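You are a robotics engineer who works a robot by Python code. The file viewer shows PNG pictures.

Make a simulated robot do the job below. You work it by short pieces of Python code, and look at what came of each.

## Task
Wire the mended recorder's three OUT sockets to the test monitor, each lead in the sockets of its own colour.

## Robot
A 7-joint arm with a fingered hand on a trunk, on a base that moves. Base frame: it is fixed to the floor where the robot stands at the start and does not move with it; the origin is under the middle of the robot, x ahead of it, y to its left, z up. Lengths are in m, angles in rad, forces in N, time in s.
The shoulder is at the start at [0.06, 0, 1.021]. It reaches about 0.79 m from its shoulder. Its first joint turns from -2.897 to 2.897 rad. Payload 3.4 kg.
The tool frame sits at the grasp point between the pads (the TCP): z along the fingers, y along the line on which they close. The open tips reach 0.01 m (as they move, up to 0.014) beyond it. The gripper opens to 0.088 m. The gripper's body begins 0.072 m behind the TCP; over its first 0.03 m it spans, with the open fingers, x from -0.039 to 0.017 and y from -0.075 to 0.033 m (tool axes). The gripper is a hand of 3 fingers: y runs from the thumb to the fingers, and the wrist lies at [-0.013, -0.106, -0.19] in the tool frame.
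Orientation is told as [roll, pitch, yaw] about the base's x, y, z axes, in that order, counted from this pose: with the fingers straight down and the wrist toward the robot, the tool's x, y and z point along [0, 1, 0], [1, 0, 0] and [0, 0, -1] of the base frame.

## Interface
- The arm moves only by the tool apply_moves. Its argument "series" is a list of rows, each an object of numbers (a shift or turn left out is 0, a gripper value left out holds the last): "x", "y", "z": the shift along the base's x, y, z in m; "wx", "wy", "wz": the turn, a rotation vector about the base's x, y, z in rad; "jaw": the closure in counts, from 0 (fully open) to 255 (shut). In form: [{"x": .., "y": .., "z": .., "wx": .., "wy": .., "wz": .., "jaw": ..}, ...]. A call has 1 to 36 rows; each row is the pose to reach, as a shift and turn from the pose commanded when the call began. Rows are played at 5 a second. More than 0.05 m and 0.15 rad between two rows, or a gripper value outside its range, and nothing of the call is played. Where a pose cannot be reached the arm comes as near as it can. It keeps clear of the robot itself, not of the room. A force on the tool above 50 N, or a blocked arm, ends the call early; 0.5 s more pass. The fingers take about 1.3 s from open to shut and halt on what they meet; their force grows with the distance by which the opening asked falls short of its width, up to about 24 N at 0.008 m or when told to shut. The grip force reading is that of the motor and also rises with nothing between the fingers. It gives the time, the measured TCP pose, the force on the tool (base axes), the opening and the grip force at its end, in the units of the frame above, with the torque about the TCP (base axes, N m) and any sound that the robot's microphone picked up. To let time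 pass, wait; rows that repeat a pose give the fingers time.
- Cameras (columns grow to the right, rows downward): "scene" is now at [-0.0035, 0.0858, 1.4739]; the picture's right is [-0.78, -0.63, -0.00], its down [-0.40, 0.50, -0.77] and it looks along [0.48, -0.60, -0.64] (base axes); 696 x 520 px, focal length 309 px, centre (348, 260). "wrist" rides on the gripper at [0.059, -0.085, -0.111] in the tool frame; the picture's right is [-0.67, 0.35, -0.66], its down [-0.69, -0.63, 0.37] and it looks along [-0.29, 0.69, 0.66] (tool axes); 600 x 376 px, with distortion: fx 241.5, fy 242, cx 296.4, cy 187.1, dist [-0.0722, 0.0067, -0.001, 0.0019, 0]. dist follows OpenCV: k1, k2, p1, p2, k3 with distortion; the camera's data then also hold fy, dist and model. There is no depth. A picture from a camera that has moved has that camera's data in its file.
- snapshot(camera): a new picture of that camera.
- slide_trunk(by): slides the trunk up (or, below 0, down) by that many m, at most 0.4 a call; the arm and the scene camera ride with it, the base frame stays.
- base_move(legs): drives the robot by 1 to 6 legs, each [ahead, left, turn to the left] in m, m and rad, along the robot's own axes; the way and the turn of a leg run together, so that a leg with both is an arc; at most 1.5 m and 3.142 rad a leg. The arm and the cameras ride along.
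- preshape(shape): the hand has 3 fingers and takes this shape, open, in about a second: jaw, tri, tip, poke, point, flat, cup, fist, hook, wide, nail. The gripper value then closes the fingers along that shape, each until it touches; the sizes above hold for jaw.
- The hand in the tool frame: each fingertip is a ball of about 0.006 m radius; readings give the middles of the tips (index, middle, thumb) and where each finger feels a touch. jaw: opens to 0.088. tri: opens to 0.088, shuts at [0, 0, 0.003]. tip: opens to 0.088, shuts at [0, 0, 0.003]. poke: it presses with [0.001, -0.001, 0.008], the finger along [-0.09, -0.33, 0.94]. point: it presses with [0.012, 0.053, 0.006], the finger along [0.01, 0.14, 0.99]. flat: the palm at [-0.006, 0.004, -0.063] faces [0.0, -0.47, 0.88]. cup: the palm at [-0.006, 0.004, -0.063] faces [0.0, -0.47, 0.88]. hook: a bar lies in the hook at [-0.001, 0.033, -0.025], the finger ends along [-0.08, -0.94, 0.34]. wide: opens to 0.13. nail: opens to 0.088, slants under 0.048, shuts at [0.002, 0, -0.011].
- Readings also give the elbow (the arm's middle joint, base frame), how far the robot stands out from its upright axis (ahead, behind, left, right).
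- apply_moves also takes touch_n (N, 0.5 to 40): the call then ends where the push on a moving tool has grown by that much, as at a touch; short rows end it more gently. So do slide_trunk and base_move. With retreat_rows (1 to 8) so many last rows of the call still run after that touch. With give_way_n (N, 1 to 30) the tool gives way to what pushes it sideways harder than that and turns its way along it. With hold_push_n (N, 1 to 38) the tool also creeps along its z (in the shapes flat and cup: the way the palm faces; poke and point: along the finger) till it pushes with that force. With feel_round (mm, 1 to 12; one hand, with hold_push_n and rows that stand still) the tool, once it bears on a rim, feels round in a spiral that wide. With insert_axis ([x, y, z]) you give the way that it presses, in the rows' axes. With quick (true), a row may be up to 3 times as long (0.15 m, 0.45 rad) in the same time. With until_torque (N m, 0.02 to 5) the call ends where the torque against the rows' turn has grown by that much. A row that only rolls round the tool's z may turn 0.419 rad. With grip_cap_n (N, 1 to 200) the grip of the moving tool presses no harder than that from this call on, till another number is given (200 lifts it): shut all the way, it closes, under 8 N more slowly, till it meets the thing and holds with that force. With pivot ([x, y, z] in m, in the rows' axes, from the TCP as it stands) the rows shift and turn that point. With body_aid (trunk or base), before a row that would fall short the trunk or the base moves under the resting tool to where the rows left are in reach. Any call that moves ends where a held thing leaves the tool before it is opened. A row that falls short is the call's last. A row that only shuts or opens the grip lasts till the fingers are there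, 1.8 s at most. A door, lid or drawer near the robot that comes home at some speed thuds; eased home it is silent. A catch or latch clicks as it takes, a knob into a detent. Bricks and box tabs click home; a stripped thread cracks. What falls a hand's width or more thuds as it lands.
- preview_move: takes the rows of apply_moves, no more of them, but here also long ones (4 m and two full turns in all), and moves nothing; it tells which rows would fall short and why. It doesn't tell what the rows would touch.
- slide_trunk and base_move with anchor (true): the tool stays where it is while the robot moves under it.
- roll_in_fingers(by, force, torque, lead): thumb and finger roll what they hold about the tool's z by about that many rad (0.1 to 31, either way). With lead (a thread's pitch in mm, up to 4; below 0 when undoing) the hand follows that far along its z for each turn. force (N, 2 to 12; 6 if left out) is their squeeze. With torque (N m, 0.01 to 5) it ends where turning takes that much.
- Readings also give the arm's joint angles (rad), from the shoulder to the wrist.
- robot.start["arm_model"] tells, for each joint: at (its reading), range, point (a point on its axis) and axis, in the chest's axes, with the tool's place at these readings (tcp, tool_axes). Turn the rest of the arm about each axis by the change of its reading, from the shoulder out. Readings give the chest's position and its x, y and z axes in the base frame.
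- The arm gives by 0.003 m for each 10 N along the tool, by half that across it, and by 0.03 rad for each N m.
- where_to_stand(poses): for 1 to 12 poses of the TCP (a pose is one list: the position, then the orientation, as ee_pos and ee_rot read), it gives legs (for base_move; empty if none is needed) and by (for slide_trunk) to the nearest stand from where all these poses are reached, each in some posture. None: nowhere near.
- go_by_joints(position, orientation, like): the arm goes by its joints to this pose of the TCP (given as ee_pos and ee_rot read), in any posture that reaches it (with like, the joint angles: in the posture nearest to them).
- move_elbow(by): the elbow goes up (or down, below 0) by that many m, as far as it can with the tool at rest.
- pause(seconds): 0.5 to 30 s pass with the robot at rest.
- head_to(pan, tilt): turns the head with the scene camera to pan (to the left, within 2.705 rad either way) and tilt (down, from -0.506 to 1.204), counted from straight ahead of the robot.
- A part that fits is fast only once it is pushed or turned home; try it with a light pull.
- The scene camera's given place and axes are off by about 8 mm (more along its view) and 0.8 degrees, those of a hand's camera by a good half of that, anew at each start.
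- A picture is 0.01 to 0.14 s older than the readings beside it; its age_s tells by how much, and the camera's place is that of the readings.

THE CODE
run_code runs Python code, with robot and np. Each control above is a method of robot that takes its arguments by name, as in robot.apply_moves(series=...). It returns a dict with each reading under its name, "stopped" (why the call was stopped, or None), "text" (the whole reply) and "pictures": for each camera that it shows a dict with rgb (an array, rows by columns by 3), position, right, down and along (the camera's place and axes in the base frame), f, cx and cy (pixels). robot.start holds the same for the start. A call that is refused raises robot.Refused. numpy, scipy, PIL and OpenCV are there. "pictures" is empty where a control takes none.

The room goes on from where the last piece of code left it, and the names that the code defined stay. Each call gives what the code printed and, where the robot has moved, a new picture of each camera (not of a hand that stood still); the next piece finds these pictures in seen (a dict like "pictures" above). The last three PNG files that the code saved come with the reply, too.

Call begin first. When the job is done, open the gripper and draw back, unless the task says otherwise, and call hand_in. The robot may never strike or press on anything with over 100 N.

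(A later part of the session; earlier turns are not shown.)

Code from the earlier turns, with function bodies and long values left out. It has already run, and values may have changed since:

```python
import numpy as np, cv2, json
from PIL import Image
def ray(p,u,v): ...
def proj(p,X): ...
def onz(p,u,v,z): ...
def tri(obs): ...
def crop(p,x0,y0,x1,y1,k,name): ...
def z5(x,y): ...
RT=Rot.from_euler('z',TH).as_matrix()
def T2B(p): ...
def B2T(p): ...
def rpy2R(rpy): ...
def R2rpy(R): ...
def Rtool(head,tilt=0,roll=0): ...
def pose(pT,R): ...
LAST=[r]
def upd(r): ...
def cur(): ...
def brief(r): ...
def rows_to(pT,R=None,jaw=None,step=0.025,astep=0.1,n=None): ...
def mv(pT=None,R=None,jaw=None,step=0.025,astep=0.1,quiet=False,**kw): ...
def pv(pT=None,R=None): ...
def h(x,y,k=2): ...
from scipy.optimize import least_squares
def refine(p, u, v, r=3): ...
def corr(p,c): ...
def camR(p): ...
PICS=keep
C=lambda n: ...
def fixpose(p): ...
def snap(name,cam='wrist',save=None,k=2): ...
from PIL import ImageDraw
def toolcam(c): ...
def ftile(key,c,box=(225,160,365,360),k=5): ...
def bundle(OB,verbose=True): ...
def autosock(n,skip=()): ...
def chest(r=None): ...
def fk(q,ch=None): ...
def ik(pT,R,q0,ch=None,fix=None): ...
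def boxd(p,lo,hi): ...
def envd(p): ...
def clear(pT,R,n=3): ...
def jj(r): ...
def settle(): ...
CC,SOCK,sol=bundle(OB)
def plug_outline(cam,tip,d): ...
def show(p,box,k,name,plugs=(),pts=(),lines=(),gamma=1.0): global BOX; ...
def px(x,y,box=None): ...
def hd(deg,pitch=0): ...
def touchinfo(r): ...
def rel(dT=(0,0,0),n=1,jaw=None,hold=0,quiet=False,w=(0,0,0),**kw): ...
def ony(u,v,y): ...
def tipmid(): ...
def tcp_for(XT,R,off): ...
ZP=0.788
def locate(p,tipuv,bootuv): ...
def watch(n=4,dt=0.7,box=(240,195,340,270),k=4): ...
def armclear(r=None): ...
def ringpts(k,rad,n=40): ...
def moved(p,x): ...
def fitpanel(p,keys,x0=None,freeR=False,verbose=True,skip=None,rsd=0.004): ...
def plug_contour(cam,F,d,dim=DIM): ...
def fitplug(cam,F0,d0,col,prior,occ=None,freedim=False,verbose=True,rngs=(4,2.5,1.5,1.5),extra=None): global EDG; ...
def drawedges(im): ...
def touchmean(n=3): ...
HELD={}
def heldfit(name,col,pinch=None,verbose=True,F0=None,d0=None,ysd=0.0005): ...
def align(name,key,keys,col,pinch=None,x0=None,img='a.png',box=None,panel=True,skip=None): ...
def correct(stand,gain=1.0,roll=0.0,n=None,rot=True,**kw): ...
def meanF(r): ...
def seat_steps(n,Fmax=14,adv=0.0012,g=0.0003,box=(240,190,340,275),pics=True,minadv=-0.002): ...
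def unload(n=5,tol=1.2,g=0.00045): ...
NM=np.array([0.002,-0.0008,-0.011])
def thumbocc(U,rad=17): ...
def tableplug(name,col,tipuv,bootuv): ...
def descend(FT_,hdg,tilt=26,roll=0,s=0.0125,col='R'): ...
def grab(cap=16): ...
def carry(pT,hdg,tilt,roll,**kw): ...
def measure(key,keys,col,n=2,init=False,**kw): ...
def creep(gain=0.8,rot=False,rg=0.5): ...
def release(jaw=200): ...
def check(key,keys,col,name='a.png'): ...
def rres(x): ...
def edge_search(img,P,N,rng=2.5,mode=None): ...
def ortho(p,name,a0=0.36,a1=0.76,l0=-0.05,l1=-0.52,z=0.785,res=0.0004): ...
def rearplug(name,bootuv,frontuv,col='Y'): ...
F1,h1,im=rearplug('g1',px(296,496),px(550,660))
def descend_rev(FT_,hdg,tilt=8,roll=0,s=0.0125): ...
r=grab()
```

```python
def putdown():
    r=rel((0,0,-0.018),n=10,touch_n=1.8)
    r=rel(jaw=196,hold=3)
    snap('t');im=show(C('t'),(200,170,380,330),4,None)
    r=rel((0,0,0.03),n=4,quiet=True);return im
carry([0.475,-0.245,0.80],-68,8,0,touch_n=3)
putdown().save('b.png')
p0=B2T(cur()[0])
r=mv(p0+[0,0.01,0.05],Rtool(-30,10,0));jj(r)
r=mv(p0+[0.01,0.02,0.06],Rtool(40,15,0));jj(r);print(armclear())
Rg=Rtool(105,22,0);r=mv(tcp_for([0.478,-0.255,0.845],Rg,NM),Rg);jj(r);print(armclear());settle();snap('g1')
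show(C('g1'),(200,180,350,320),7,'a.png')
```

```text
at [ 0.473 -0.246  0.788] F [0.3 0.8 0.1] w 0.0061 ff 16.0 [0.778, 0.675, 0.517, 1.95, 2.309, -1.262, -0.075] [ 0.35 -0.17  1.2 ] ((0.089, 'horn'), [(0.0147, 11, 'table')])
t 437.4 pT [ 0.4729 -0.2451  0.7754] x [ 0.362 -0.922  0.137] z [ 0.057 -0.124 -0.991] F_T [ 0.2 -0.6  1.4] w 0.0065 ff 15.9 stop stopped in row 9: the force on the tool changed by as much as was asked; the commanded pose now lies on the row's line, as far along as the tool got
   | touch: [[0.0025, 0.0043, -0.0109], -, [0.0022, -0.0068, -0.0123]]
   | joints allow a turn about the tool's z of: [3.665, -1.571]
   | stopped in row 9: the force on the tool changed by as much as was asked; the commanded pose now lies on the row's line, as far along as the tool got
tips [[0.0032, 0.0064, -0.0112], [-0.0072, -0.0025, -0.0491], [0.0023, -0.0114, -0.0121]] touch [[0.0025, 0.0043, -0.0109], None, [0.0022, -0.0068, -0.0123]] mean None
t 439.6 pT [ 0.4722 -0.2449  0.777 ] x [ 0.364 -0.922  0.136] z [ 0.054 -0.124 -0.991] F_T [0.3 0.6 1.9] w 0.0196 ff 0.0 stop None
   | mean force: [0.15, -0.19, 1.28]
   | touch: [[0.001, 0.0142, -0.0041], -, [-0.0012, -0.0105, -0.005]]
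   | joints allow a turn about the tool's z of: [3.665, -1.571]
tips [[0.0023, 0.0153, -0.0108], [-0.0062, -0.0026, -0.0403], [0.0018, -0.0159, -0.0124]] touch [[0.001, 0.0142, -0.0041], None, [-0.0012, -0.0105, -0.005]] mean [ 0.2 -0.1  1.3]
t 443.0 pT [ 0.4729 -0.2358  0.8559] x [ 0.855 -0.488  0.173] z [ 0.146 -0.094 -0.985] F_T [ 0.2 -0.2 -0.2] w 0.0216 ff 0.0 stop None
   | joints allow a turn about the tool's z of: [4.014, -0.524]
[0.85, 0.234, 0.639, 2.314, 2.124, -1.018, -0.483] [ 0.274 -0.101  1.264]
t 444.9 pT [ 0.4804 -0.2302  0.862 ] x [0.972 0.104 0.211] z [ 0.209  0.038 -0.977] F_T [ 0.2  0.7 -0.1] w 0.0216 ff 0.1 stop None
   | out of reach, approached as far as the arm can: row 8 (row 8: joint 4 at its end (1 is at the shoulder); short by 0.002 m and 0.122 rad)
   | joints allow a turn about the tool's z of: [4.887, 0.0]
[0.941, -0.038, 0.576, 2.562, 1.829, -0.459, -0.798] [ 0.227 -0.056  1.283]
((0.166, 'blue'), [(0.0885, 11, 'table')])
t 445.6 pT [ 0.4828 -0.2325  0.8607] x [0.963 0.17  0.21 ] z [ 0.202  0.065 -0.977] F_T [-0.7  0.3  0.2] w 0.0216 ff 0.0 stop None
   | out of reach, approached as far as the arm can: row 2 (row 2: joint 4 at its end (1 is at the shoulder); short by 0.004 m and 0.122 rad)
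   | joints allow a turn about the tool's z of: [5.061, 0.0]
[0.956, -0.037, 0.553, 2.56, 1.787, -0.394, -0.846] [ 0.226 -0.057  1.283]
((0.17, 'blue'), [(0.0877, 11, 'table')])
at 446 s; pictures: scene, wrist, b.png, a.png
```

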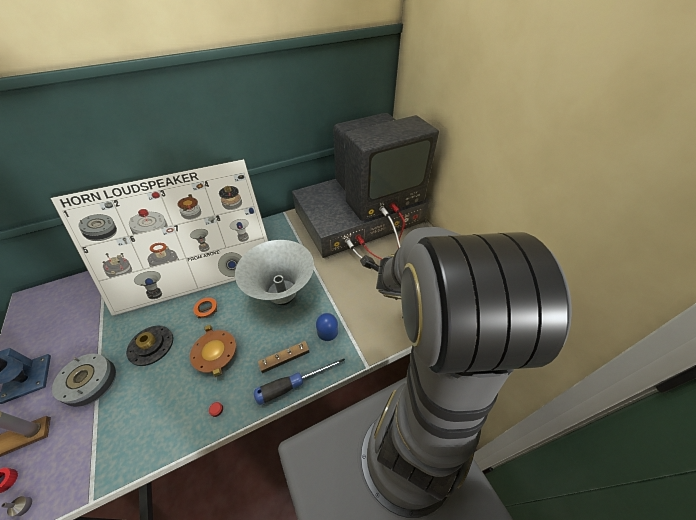

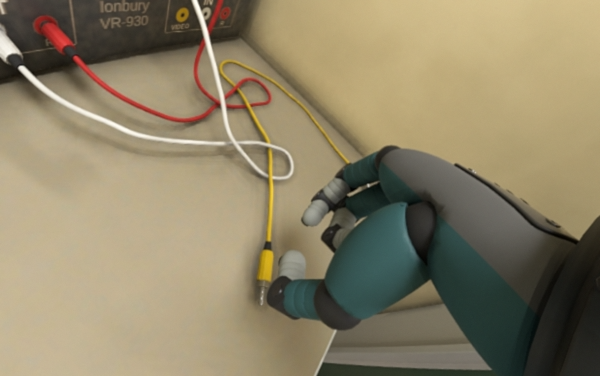

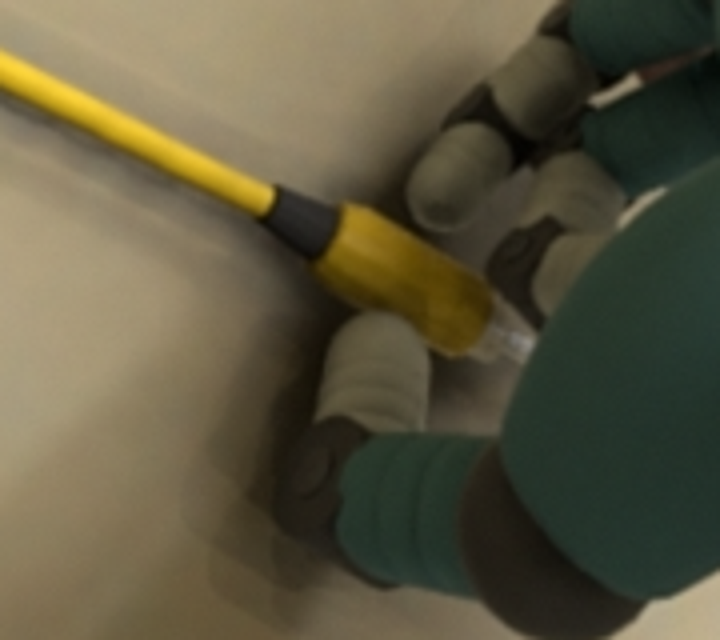

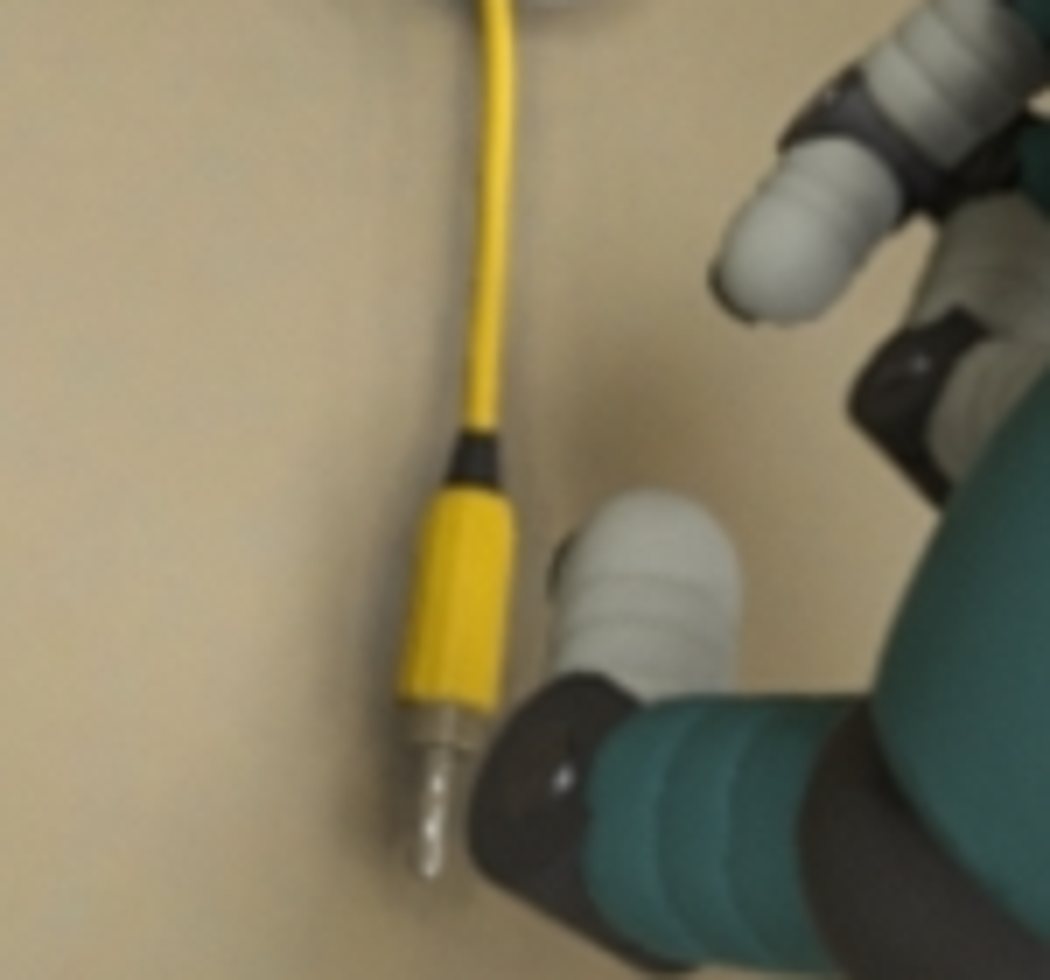

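```python
Ft,hdg=tableplug('g1','Y',px(428,885),px(481,430))
r=mv([0.54,-0.26,0.87],Rtool(15,10,0));jj(r)
pv([0.54,-0.25,0.87],Rtool(70,12,0))
r=mv([0.54,-0.25,0.87],Rtool(70,12,0));jj(r);print(armclear())
Rg=Rtool(hdg,24,0);tgt=tcp_for(Ft-B2T(hd(hdg))*0.0125+[0,0,0.05],Rg,NM)
pv(tgt,Rg);print(clear(tgt-[0,0,0.05],Rg,5))
```

```text
tip [ 0.4587 -0.2189  0.788 ] len 0.0543 heading 121.5
plug F [ 0.3538 -0.3872  0.788 ] d [-0.169  0.986 -0.   ] ddim [-0.19  0.08] rms 0.08 n 58 sd [0.0001 0.0001 0.0001 0.0083 0.0051]
front [ 0.469 -0.235  0.788] heading 120.72304743778272
t 447.3 pT [ 0.5404 -0.2605  0.8711] x [0.952 0.254 0.171] z [ 0.166  0.043 -0.985] F_T [0.2 0.5 0.2] w 0.0216 ff 0.0 stop None
   | joints allow a turn about the tool's z of: [5.236, -0.349]
[0.937, 0.164, 0.543, 2.307, 1.813, -0.487, -1.044] [ 0.258 -0.097  1.272]
every row is in reach
fingertips at the last pose, as now bent (base frame): [[0.428, -0.437, 0.881], [0.403, -0.436, 0.907], [0.403, -0.416, 0.881]]
t 449.7 pT [ 0.5408 -0.2508  0.8703] x [0.331 0.92  0.21 ] z [ 0.074  0.197 -0.978] F_T [ 0.5  0.1 -0.2] w 0.0216 ff 0.0 stop None
   | joints allow a turn about the tool's z of: [6.283, -0.175]
[2.018, 0.794, 1.429, 2.257, 2.016, -0.349, -2.595] [ 0.148 -0.234  1.195]
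((0.179, 'wall'), [(0.0962, 11, 'table')])
would fall short: row 3, 4, 5, 6, 7 (row 3: joint 7 at its end (1 is at the shoulder); short by 0.003 m and 0.035 rad; another posture of the arm reaches the last pose; with body_aid the robot looks for a place from which the rows are in reach)
fingertips at the last pose, as now bent (base frame): [[0.373, -0.395, 0.837], [0.358, -0.418, 0.86], [0.34, -0.401, 0.837]]
[(0.0024, 11, 'table'), (0.007, 10, 'table'), (0.0214, 9, 'table'), (0.026, 12, 'table'), (0.0291, 8, 'table')]
at 450 s; pictures: scene, wrist
```

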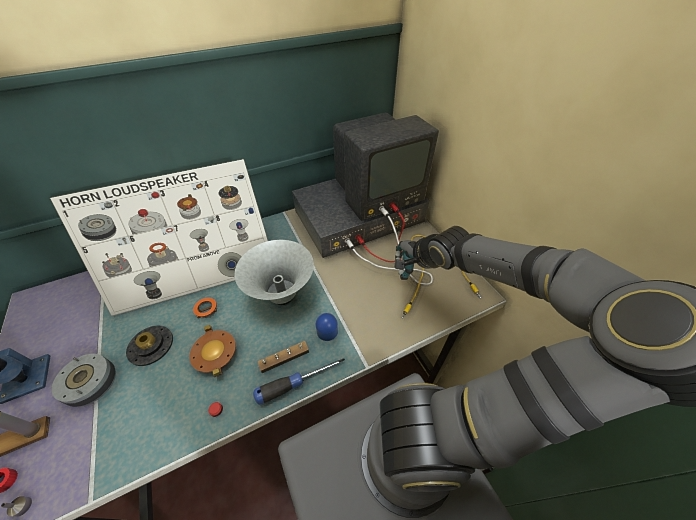

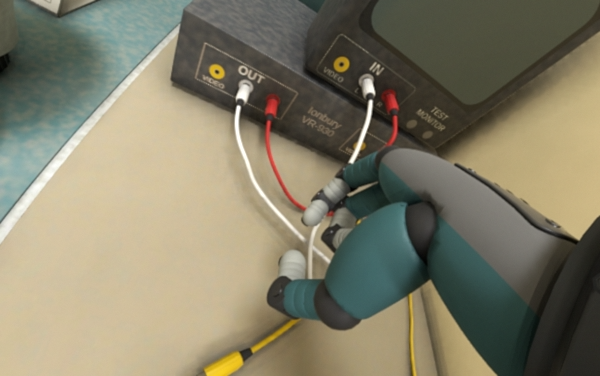

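```python
r=upd(robot.move_elbow(by=0.08));brief(r);jj(r)
pv(tgt,Rg)
p0,R_=cur()
for fx in (-0.5,0,0.4,0.8):
    for q0 in ([0.6,0.2,fx,2.2,1.6,0.5,-2.0],[0.6,0.2,fx,2.2,-1.0,-0.5,0.5]):
        q,e=ik(B2T(p0),R_,np.array(q0),None,fx);print(q.round(2),round(e,2))
```

```text
t 450.6 pT [ 0.5412 -0.2504  0.8702] x [0.33  0.92  0.211] z [ 0.076  0.197 -0.977] F_T [-0.3 -0.3  0.2] w 0.0216 ff 0.1 stop None
   | out of reach, approached as far as the arm can: row 1
[1.972, 0.639, 1.346, 2.258, 2.379, -0.234, -2.876] [ 0.168 -0.211  1.226]
would fall short: row 3, 4, 5, 6, 7 (row 3: joint 7 at its end (1 is at the shoulder); short by 0.003 m and 0.035 rad; another posture of the arm reaches the last pose; with body_aid the robot looks for a place from which the rows are in reach)
fingertips at the last pose, as now bent (base frame): [[0.373, -0.396, 0.837], [0.357, -0.418, 0.86], [0.34, -0.401, 0.838]]
[ 0.28  0.21 -0.5   2.26  1.36  0.51 -1.51] 0.0
[ 0.28  0.21 -0.5   2.26 -1.78 -0.51  1.63] 0.0
[ 0.76  0.19 -0.    2.26  1.26  0.43 -1.46] 0.0
[ 0.76  0.19 -0.    2.26 -1.88 -0.43  1.68] 0.0
[ 1.14  0.2   0.4   2.26  1.16  0.37 -1.4 ] 0.0
[ 1.14  0.2   0.4   2.26 -1.98 -0.37  1.74] 0.0
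[ 1.52  0.26  0.8   2.26  0.98  0.29 -1.27] 0.0
[ 1.52  0.26  0.8   2.26 -2.16 -0.29  1.87] 0.0
at 451 s; pictures: scene, wrist
```

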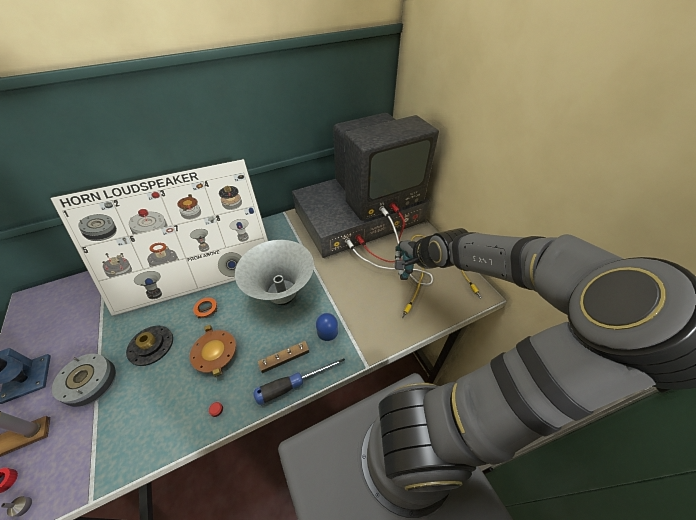

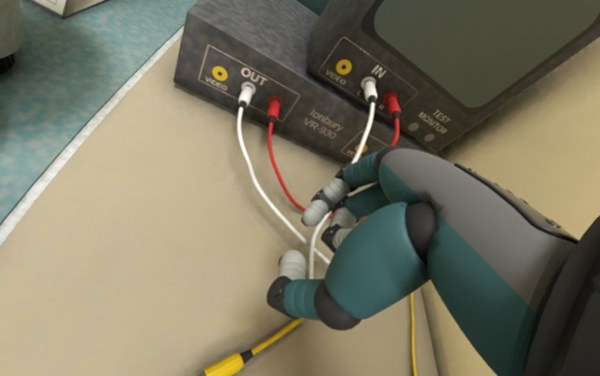

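```python
r=mv([0.54,-0.25,0.93],Rtool(62,12,0));jj(r)
tp,tR=[0.54,-0.24,0.93],Rtool(80,14,0)
q1,e=ik(tp,tR,np.array([1.14,0.1,0.4,2.2,1.16,0.4,-1.4]),None,0.4);print(q1,e)
qa=np.array(LAST[0]['joint angles']);worst=1
for f in np.linspace(0,1,9):
    p_,R_,pts=fk(qa+(q1-qa)*f);c=clear(B2T(p_),R_,1);worst=min(worst,c[0][0]);print(B2T(p_).round(3),c,B2T(pts[3]).round(2))
if worst>0.07:
    P=pose(tp,tR);r=upd(robot.go_by_joints(position=P[:3],orientation=P[3:],like=list(map(float,q1))));brief(r);jj(r)
    pv(tgt,Rg)
```

```text
t 451.7 pT [ 0.5391 -0.249   0.9292] x [0.46  0.864 0.204] z [ 0.091  0.182 -0.979] F_T [ 0.3  1.  -0.2] w 0.0216 ff 0.1 stop None
   | joints allow a turn about the tool's z of: [1.396, -0.349]
[2.21, 0.579, 1.682, 2.257, 2.342, -0.405, -2.627] [ 0.143 -0.183  1.241]
[ 1.1768  0.0879  0.4     2.1553  0.8897  0.6584 -1.1896] 2.5332730711058543e-05
[ 0.539 -0.249  0.929] [(0.1548, 11, 'table')] [ 0.14 -0.18  1.24]
[ 0.554 -0.267  0.915] [(0.139, 11, 'table')] [ 0.17 -0.18  1.24]
[ 0.568 -0.278  0.908] [(0.1295, 11, 'table')] [ 0.19 -0.18  1.25]
[ 0.579 -0.282  0.906] [(0.1255, 11, 'table')] [ 0.2  -0.17  1.25]
[ 0.585 -0.279  0.907] [(0.1203, 8, 'mon')] [ 0.22 -0.16  1.26]
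[ 0.585 -0.271  0.911] [(0.1197, 8, 'mon')] [ 0.23 -0.14  1.26]
[ 0.578 -0.26   0.915] [(0.125, 8, 'mon')] [ 0.23 -0.13  1.27]
[ 0.563 -0.249  0.922] [(0.1367, 8, 'mon')] [ 0.24 -0.11  1.27]
[ 0.54 -0.24  0.93] [(0.1551, 8, 'mon')] [ 0.23 -0.1   1.28]
t 454.1 pT [ 0.5389 -0.2406  0.9295] x [0.17  0.954 0.245] z [ 0.044  0.241 -0.969] F_T [ 0.3 -1.   0.1] w 0.0216 ff 0.2 stop None
[1.283, 0.094, 0.51, 2.157, 0.88, 0.648, -1.183] [ 0.23  -0.1    1.277]
every row is in reach
fingertips at the last pose, as now bent (base frame): [[0.374, -0.396, 0.838], [0.358, -0.419, 0.861], [0.341, -0.402, 0.838]]
at 454 s; pictures: scene, wrist
```

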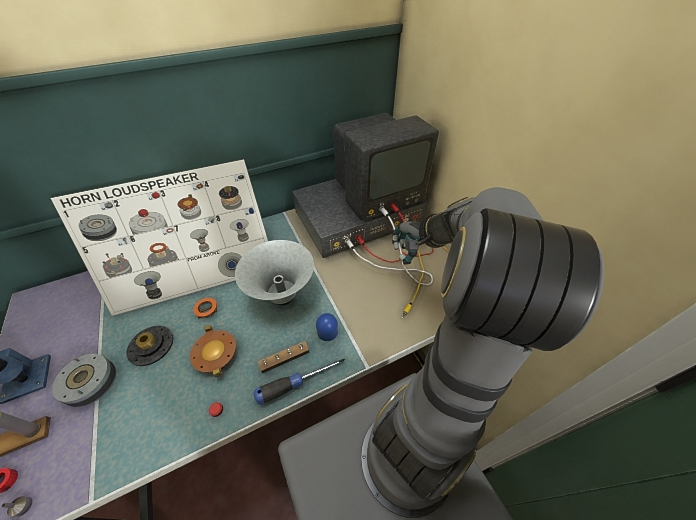

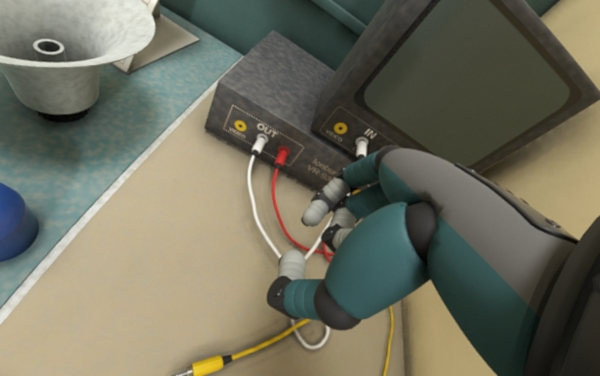

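```python
r=mv(tgt,Rg,step=0.015,astep=0.07);jj(r);print(armclear())
r=rel(jaw=198,hold=1,quiet=True)
Rg=descend(Ft,hdg,col='Y');print(armclear())
```

```text
t 456.8 pT [ 0.4757 -0.2425  0.827 ] x [-0.468  0.787  0.401] z [-0.206  0.344 -0.916] F_T [-0.6 -1.1  0.4] w 0.0216 ff 0.0 stop None
   | joints allow a turn about the tool's z of: [1.222, -2.094]
[1.3, 0.637, 0.412, 1.871, 0.518, 1.051, -1.67] [ 0.261 -0.222  1.21 ]
((0.069, 'wall'), [(0.0523, 11, 'table')])
[1.281, 0.742, 0.389, 1.822, 0.499, 1.042, -1.674] [ 0.27  -0.237  1.193]
plug F [ 0.3524 -0.3881  0.788 ] d [-0.214  0.977 -0.   ] ddim [ 0.01 -0.05] rms 0.11 n 43 sd [0.0001 0.0001 0.0001 0.0091 0.0046]
t 462.6 pT [ 0.4746 -0.2423  0.7789] x [-0.459  0.771  0.441] z [-0.225  0.38  -0.897] F_T [1.  0.6 0.7] w 0.0217 ff 0.1 stop stopped in row 8: the force on the tool changed by as much as was asked; the commanded pose now lies on the row's line, as far along as the tool got
   | touch: [-, [-0.009, 0.0022, -0.0203], [-0.002, -0.0188, -0.0043]]
   | joints allow a turn about the tool's z of: [4.538, -2.094]
   | stopped in row 8: the force on the tool changed by as much as was asked; the commanded pose now lies on the row's line, as far along as the tool got
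tips [[0.0026, 0.0161, -0.0115], [-0.0062, -0.0026, -0.0403], [0.002, -0.0158, -0.0125]] touch [None, [-0.009, 0.0022, -0.0203], [-0.002, -0.0188, -0.0043]] mean None
pinch [ 0.4754 -0.2454  0.7899] target [ 0.4748 -0.2467  0.788 ]
((0.064, 'wall'), [(0.004, 11, 'table')])
at 463 s; pictures: scene, wrist, a.png
```

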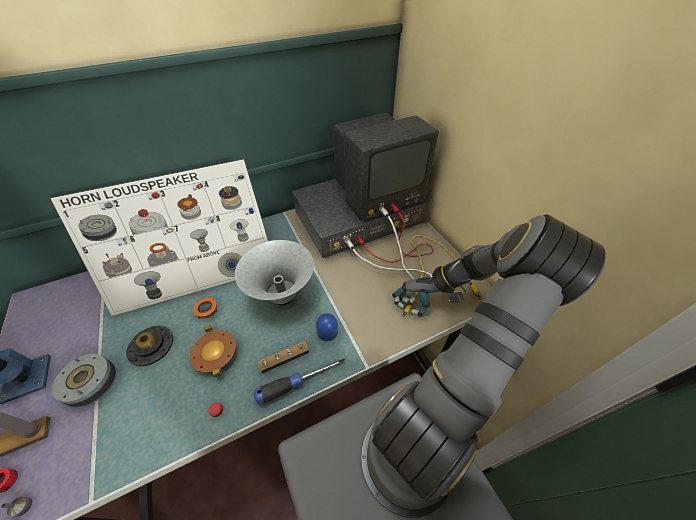

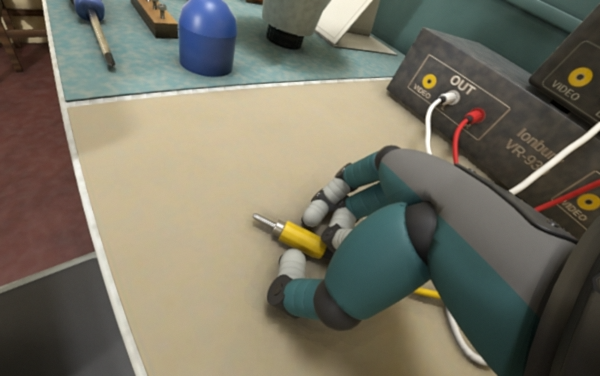

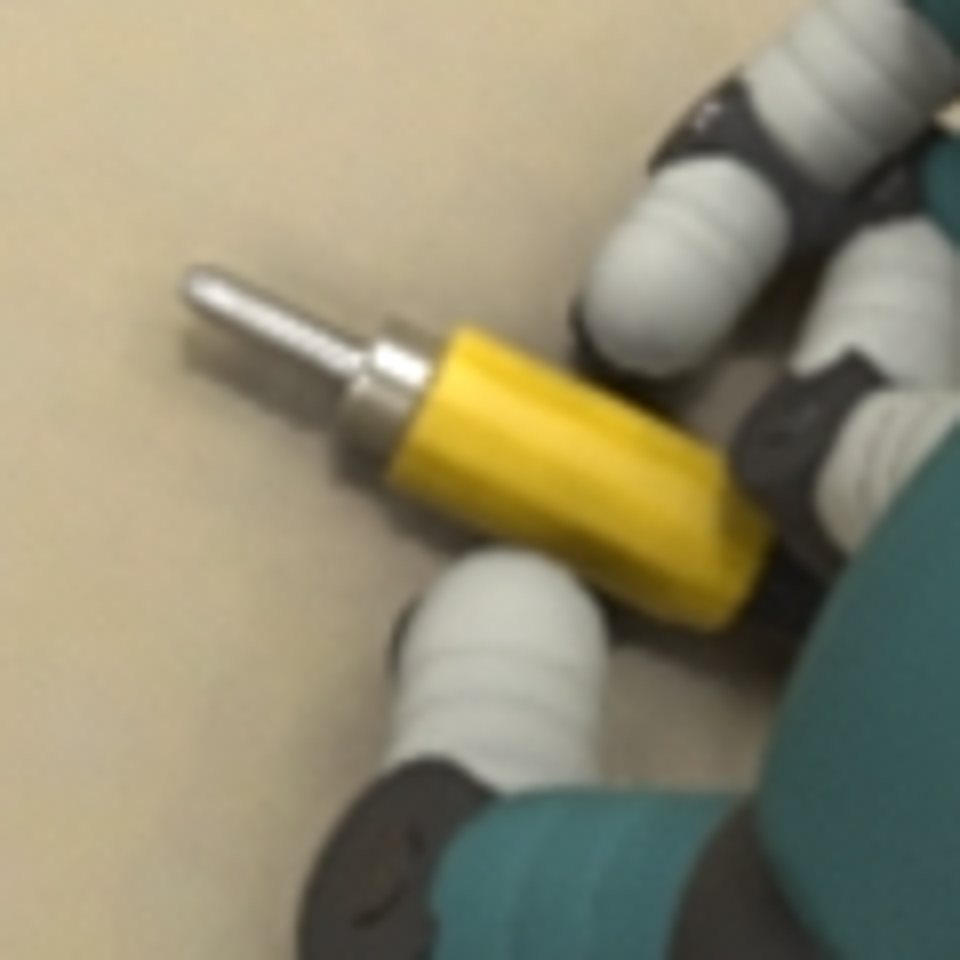

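```python
def rimpts(x,n=90):
    a=np.linspace(0,2*np.pi,n,endpoint=False)
    return np.stack([x[0]+x[2]*np.cos(a),x[1]+x[2]*np.sin(a),np.full(n,x[3])],1)@RT.T
def drawrim(p,x,box,k):
    im=show(p,box,k,None);d=ImageDraw.Draw(im);x0,y0,k=BOX
    for u,v in proj(p,rimpts(x)):
        u=(u-x0+0.5)*k;v=(v-y0+0.5)*k;d.ellipse([u-1.5,v-1.5,u+1.5,v+1.5],fill='red')
    return im
HX=[0.652,0.02,0.086,0.90]
ims=[drawrim(C(n),HX,(0,0,220,200),3) for n in('w0','w7','w8')]
Image.fromarray(np.hstack([np.array(i) for i in ims])).save('a.png')
p=PICS['s1'];im=show(p,(280,180,470,320),7,None);d=ImageDraw.Draw(im)
J6=np.array([-0.013,-0.106,-0.19]);A7=np.array([0,0.6009,0.7993]);E1=np.array([1.,0,0]);E2=np.cross(A7,E1)
for s_ in (0.04,0.07,0.09):
    a=np.linspace(0,2*np.pi,60);P=J6+A7*s_+0.035*(np.outer(np.cos(a),E1)+np.outer(np.sin(a),E2))
    U=proj(p,p['tp']+P@p['tR'].T);d.line([((u-280+.5)*7,(v-180+.5)*7) for u,v in U],fill='lime')
im.save('b.png')
```

```text
at 463 s; pictures: a.png, b.png
```

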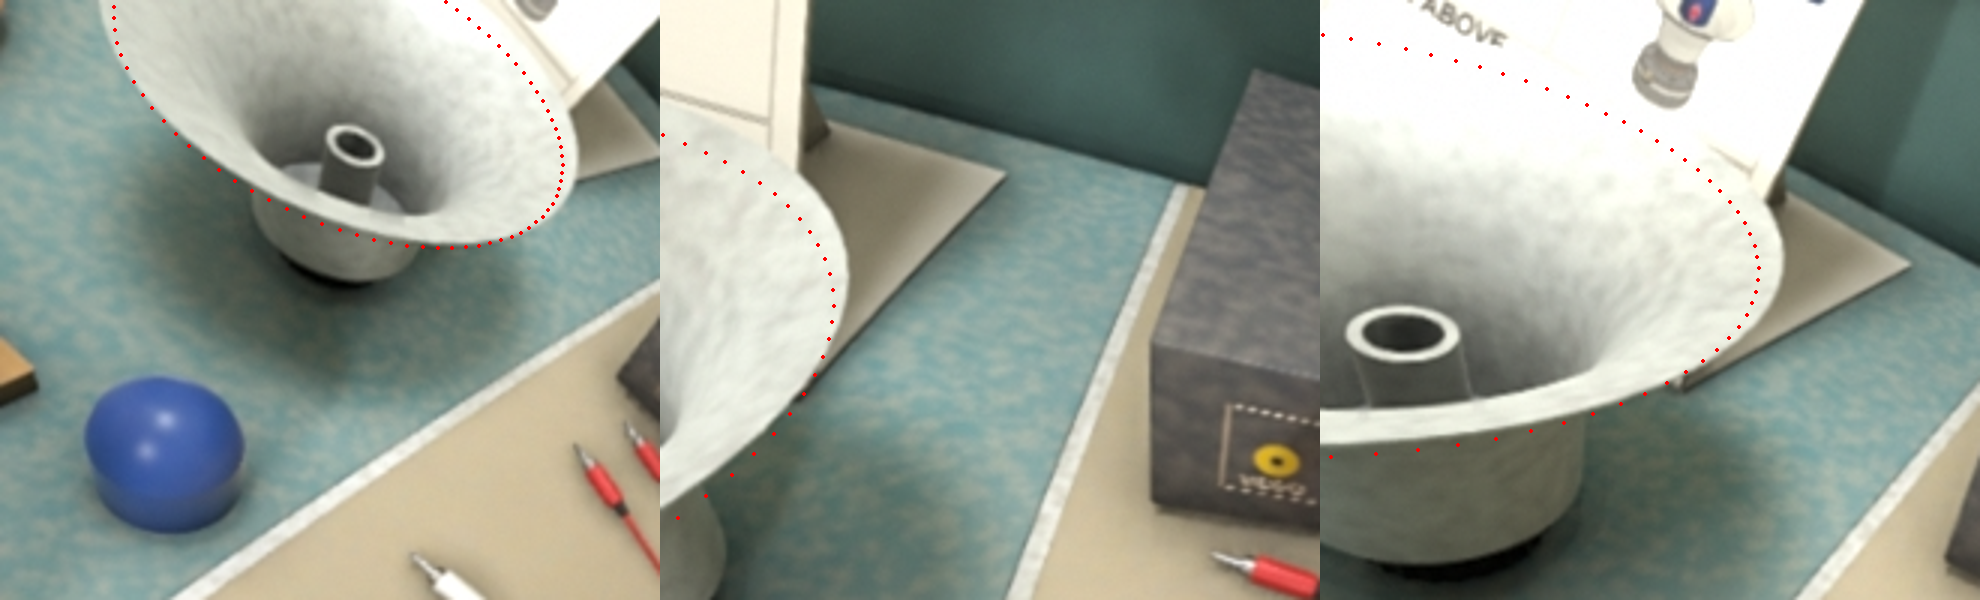

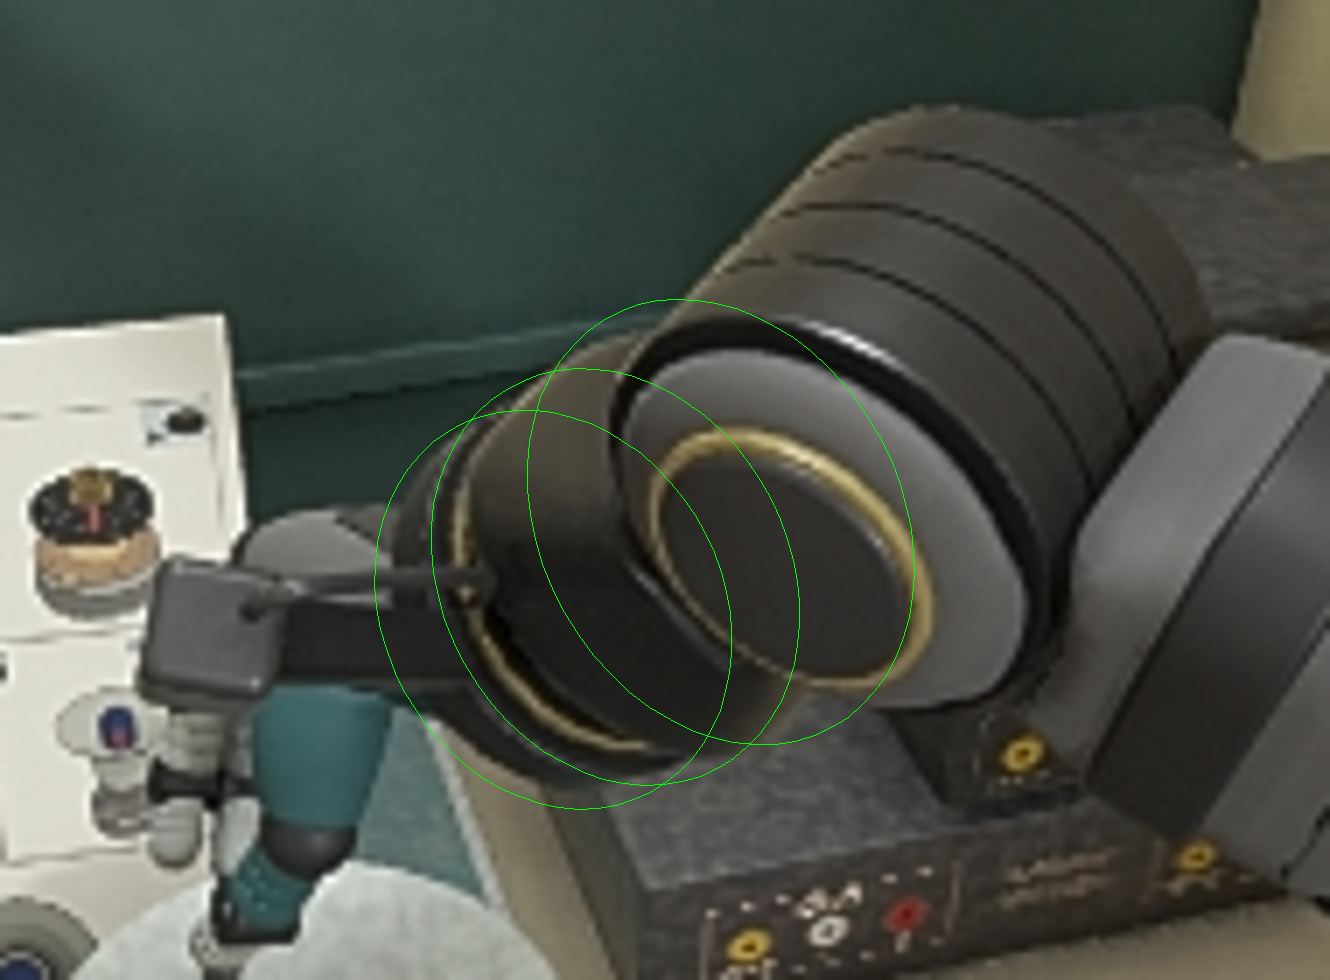

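```python
rim=[('w0',*h(x,y,3)) for x,y in [(103,10),(120,70),(235,182),(440,243),(540,222),(578,160)]]+[('w7',*h(x-660,y,3)) for x,y in [(800,172),(848,275),(825,360),(730,452),(665,500)]]+[('w8',*h(x-1320,y,3)) for x,y in [(1783,260),(1755,195),(1700,367),(1600,410),(1400,440)]]
so=least_squares(rres,HX);HX=so.x;print(HX,so.fun.round(4))
RIM=B2T(rimpts(HX,360))
def hornclear(pT,R):
    RT_=RT.T@R;P=(RIM-np.array(pT))@RT_    # rim in tool frame
    s_=(P-J6)@A7;rad=np.linalg.norm(P-J6-np.outer(s_,A7),axis=1)
    dd=np.stack([rad-0.034,np.maximum(-s_,s_-0.09)],1);h7=np.linalg.norm(np.maximum(dd,0),axis=1)+np.minimum(dd.max(1),0)
    return round(h7.min(),4),round(np.linalg.norm(P-J6,axis=1).min()-0.05,4),round(np.linalg.norm(P-[0.062,-0.092,-0.118],axis=1).min()-0.02,4)
for key in('oW','oY'):
  for t in (18,22,26):
    print(key,t,[(ro,min(hornclear(tcp_for(SOCK[key]-[x,0,0],Rtool(-3,t,ro),NM),Rtool(-3,t,ro)) for x in(0.017,0.03,0.045,0.06))) for ro in(0,-4,-8)])
```

```text
[0.6561 0.0235 0.0919 0.9035] [-0.0017  0.0006  0.0026 -0.0005 -0.0008  0.0008  0.0007 -0.0005 -0.0002
 -0.0023 -0.0024  0.001  -0.0007  0.0014  0.002   0.0002]
oW 18 [(0, (np.float64(0.0399), np.float64(0.0408), np.float64(0.0605))), (-4, (np.float64(0.0298), np.float64(0.0307), np.float64(0.0515))), (-8, (np.float64(0.0196), np.float64(0.0212), np.float64(0.0428)))]
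oW 22 [(0, (np.float64(0.0368), np.float64(0.0359), np.float64(0.0573))), (-4, (np.float64(0.0267), np.float64(0.0257), np.float64(0.0479))), (-8, (np.float64(0.0164), np.float64(0.016), np.float64(0.0387)))]
oW 26 [(0, (np.float64(0.0337), np.float64(0.0306), np.float64(0.0541))), (-4, (np.float64(0.0237), np.float64(0.0203), np.float64(0.0444))), (-8, (np.float64(0.0134), np.float64(0.0103), np.float64(0.0349)))]
oY 18 [(0, (np.float64(0.0134), np.float64(0.0377), np.float64(0.0338))), (-4, (np.float64(0.0049), np.float64(0.0318), np.float64(0.0248))), (-8, (np.float64(-0.0038), np.float64(0.0269), np.float64(0.0156)))]
oY 22 [(0, (np.float64(0.0106), np.float64(0.0326), np.float64(0.0364))), (-4, (np.float64(0.0021), np.float64(0.0269), np.float64(0.0274))), (-8, (np.float64(-0.0065), np.float64(0.0222), np.float64(0.0183)))]
oY 26 [(0, (np.float64(0.0076), np.float64(0.0264), np.float64(0.0338))), (-4, (np.float64(-0.0009), np.float64(0.0203), np.float64(0.0247))), (-8, (np.float64(-0.0095), np.float64(0.0152), np.float64(0.0154)))]
at 463 s; pictures: none, as the robot has not moved
```

```python
p0,R_=cur();pin=B2T(p0+R_@NM)
Rg=Rtool(121.5,23,0)
r=rel((0,0,0.003),quiet=True)
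r=mv(tcp_for(pin-B2T(hd(121.5))*0.004+[0,0,0.003],Rg,NM),Rg,step=0.003,astep=0.03,quiet=True)
r=rel((0,0,-0.007),n=6,touch_n=1.8)
settle();snap('g2');show(C('g2'),(230,180,350,300),6,'b.png')
r=grab()
ims=[carry([0.50,-0.235,0.83],105,23,0,touch_n=3),carry([0.56,-0.20,0.85],70,23,0,touch_n=3)]
Image.fromarray(np.hstack(ims)).save('a.png')
```

```text
t 466.3 pT [ 0.4774 -0.2465  0.7772] x [-0.484  0.786  0.385] z [-0.208  0.324 -0.923] F_T [ 0.5 -0.   0.8] w 0.0205 ff 0.0 stop stopped in row 5: the force on the tool changed by as much as was asked; the commanded pose now lies on the row's line, as far along as the tool got
   | touch: [[-0.0018, 0.0114, -0.0049], -, [-0.0027, -0.0137, -0.0046]]
   | joints allow a turn about the tool's z of: [4.538, -2.269]
   | stopped in row 5: the force on the tool changed by as much as was asked; the commanded pose now lies on the row's line, as far along as the tool got
tips [[0.0026, 0.0161, -0.0115], [-0.0081, -0.0033, -0.0399], [0.0015, -0.0172, -0.0126]] touch [[-0.0018, 0.0114, -0.0049], None, [-0.0027, -0.0137, -0.0046]] mean None
t 468.6 pT [ 0.4774 -0.2468  0.7776] x [-0.483  0.786  0.386] z [-0.208  0.325 -0.923] F_T [-1.1 -0.4 -0.1] w 0.0082 ff 7.2 stop None
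   | mean force: [-0.01, -0.17, 0.91]
   | touch: [[0.0025, 0.0039, -0.0117], -, [0.0012, -0.0075, -0.0122]]
   | joints allow a turn about the tool's z of: [4.538, -2.269]
tips [[0.0035, 0.0078, -0.0108], [-0.0072, -0.0032, -0.0442], [0.0027, -0.0118, -0.0122]] touch [[0.0025, 0.0039, -0.0117], None, [0.0012, -0.0075, -0.0122]] mean [ 0.1 -0.2  0.9]
t 470.0 pT [ 0.4757 -0.2468  0.7889] x [-0.483  0.786  0.386] z [-0.208  0.325 -0.923] F_T [-0.1 -0.1  0.2] w 0.0074 ff 7.6 stop None
   | touch: [[0.0032, 0.0043, -0.0119], -, [0.0019, -0.0072, -0.0121]]
   | joints allow a turn about the tool's z of: [4.538, -2.269]
tips [[0.0033, 0.0072, -0.011], [-0.0071, -0.0037, -0.0488], [0.0027, -0.0118, -0.0122]] touch [[0.0032, 0.0043, -0.0119], None, [0.0019, -0.0072, -0.0121]] mean None
at [ 0.501 -0.233  0.818] F [-0.2 -0.5  0.2] w 0.0074 ff 7.3 [1.328, 0.588, 0.454, 2.005, 0.71, 0.82, -1.611] [ 0.26 -0.21  1.22] ((0.099, 'wall'), [(0.0435, 11, 'table')])
at [ 0.562 -0.196  0.841] F [ 0.4 -0.2  0.4] w 0.0073 ff 7.2 [1.372, 0.401, 0.721, 2.29, 1.435, 0.302, -1.628] [ 0.25 -0.17  1.25] ((0.172, 'table'), [(0.0662, 11, 'table')])
at 476 s; pictures: scene, wrist, b.png, a.png
```

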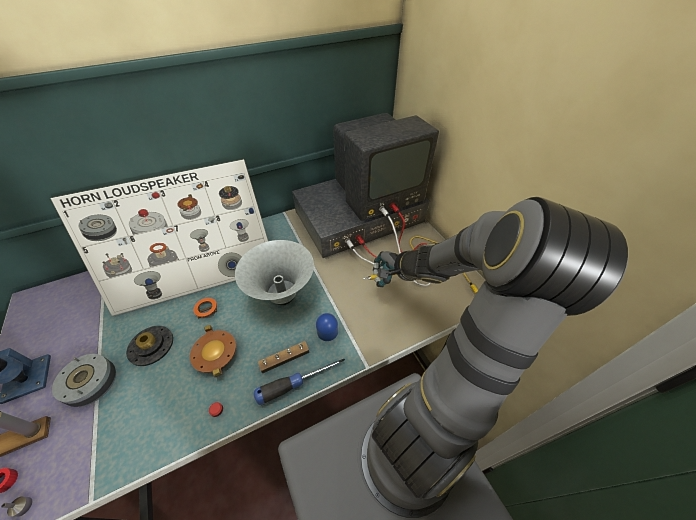

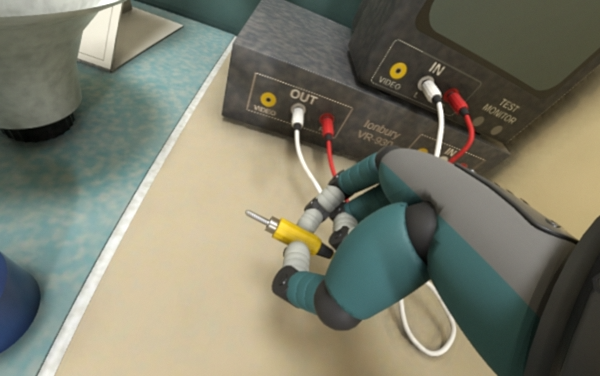

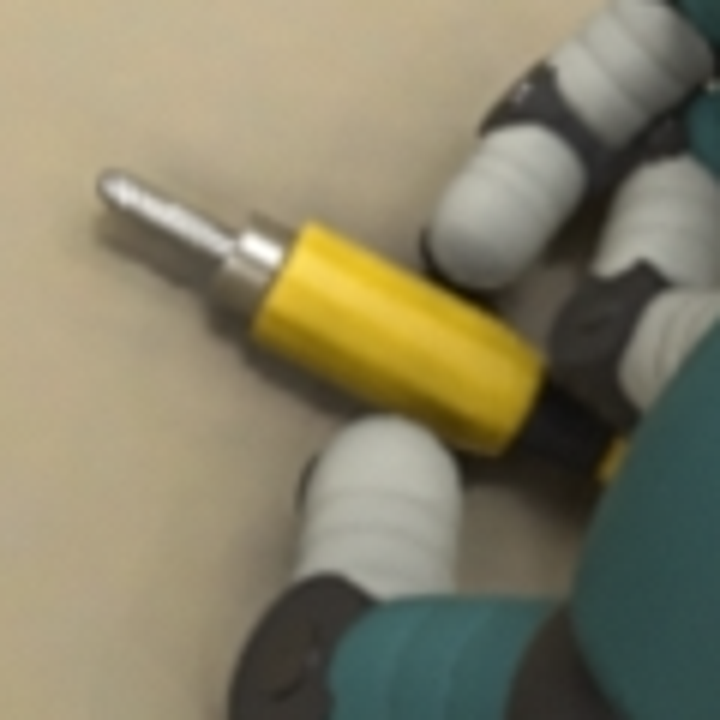

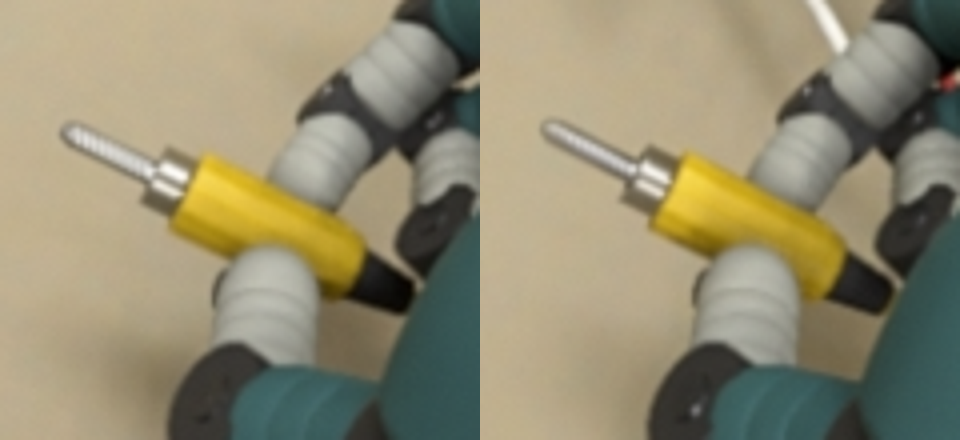

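```python
ims=[carry([0.615,-0.19,0.865],35,22,0,touch_n=3),carry([0.655,-0.1675,0.86],0,21,-1,touch_n=3)]
Image.fromarray(np.hstack(ims)).save('a.png')
print(hornclear(B2T(cur()[0]),cur()[1]))
```

```text
at [ 0.617 -0.19   0.855] F [-0.7  0.1 -0.9] w 0.0056 ff 7.2 [-0.276, 0.326, -0.635, 2.274, 2.878, 0.129, -2.039] [ 0.31 -0.04  1.26] ((0.134, 'horn'), [(0.0803, 11, 'table')])
at [ 0.657 -0.166  0.848] F [-0.6  0.2  0.4] w 0.0057 ff 7.0 [-0.799, 0.749, -0.962, 1.955, 2.88, -0.41, -1.141] [0.35 0.07 1.2 ] ((0.059, 'horn'), [(0.0298, 5, 'horn')])
(np.float64(0.0388), np.float64(0.0661), np.float64(0.0546))
at 485 s; pictures: scene, wrist, a.png
```

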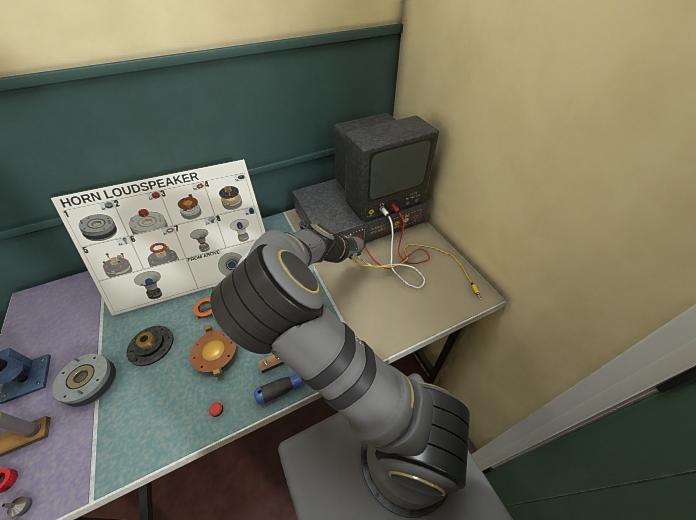

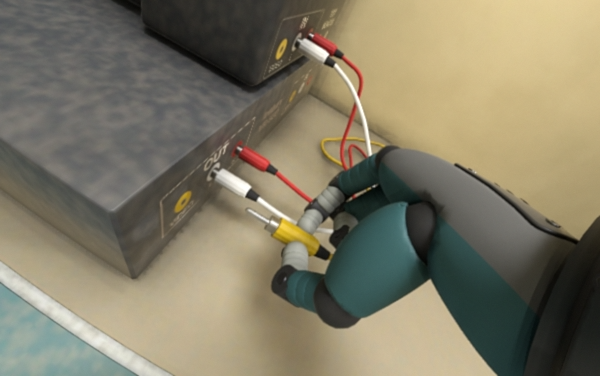

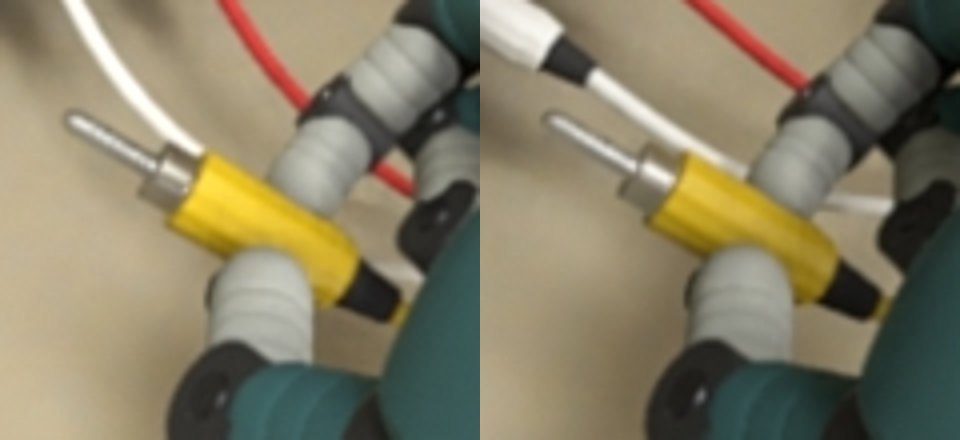

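```python
r=upd(robot.move_elbow(by=0.05));brief(r);jj(r);print(armclear())
R=Rtool(-1,20,-1);t_=tcp_for([0.663,-0.1685,0.8255],R,NM);print(hornclear(t_,R),clear(t_,R))
carry([0.66,-0.1685,0.838],-1,20,-1,touch_n=2)
tm=touchmean(2);snap('i')
d0=np.array([np.cos(np.radians(19)),0,np.sin(np.radians(19))]);HELD.update(F=tm.mean(0)+d0*0.0165,d=d0)
heldfit('i','Y',tm.mean(0),verbose=False)
e,dW=align('i','oY',['oY'],'Y',tm.mean(0))
```

```text
t 486.4 pT [ 0.657  -0.1667  0.848 ] x [0.932 0.006 0.362] z [ 0.362 -0.024 -0.932] F_T [ 0.  -0.1 -0.3] w 0.0056 ff 8.0 stop None
   | touch: [[0.0035, 0.004, -0.0113], -, [0.0039, -0.0068, -0.0106]]
[-0.044, 0.487, -0.065, 1.958, 1.974, -0.7, -0.522] [ 0.352 -0.047  1.234]
((0.059, 'horn'), [(0.0302, 5, 'horn')])
(np.float64(0.0191), np.float64(0.0344), np.float64(0.0229)) [(0.0117, 2, 'horn'), (0.0225, 0, 'horn'), (0.026, 5, 'horn')]
at [ 0.664 -0.17   0.825] F [0.5 0.7 0. ] w 0.0056 ff 6.9 [-0.031, 0.564, -0.065, 1.908, 1.986, -0.689, -0.525] [ 0.37 -0.05  1.22] ((0.04, 'horn'), [(0.0203, 2, 'horn')])
plug F [ 0.0173 -0.0033 -0.0062] d [ 0.961 -0.108  0.257] ddim [-0.23 -0.03] rms 0.07 n 38 sd [0.0005 0.0007 0.0009 0.01   0.0318]
panel dT mm [-0.52 -0.31  0.03] rot [-0.0001 -0.0013  0.0001] dR -0.05 sd [0.65 1.78 2.42] rms 0.1 n 40
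socket - tip: ahead 34.9 left -1.7 up -13.8 mm; heading 6.3 pitch 4.9
at 489 s; pictures: scene, wrist, a.png
```

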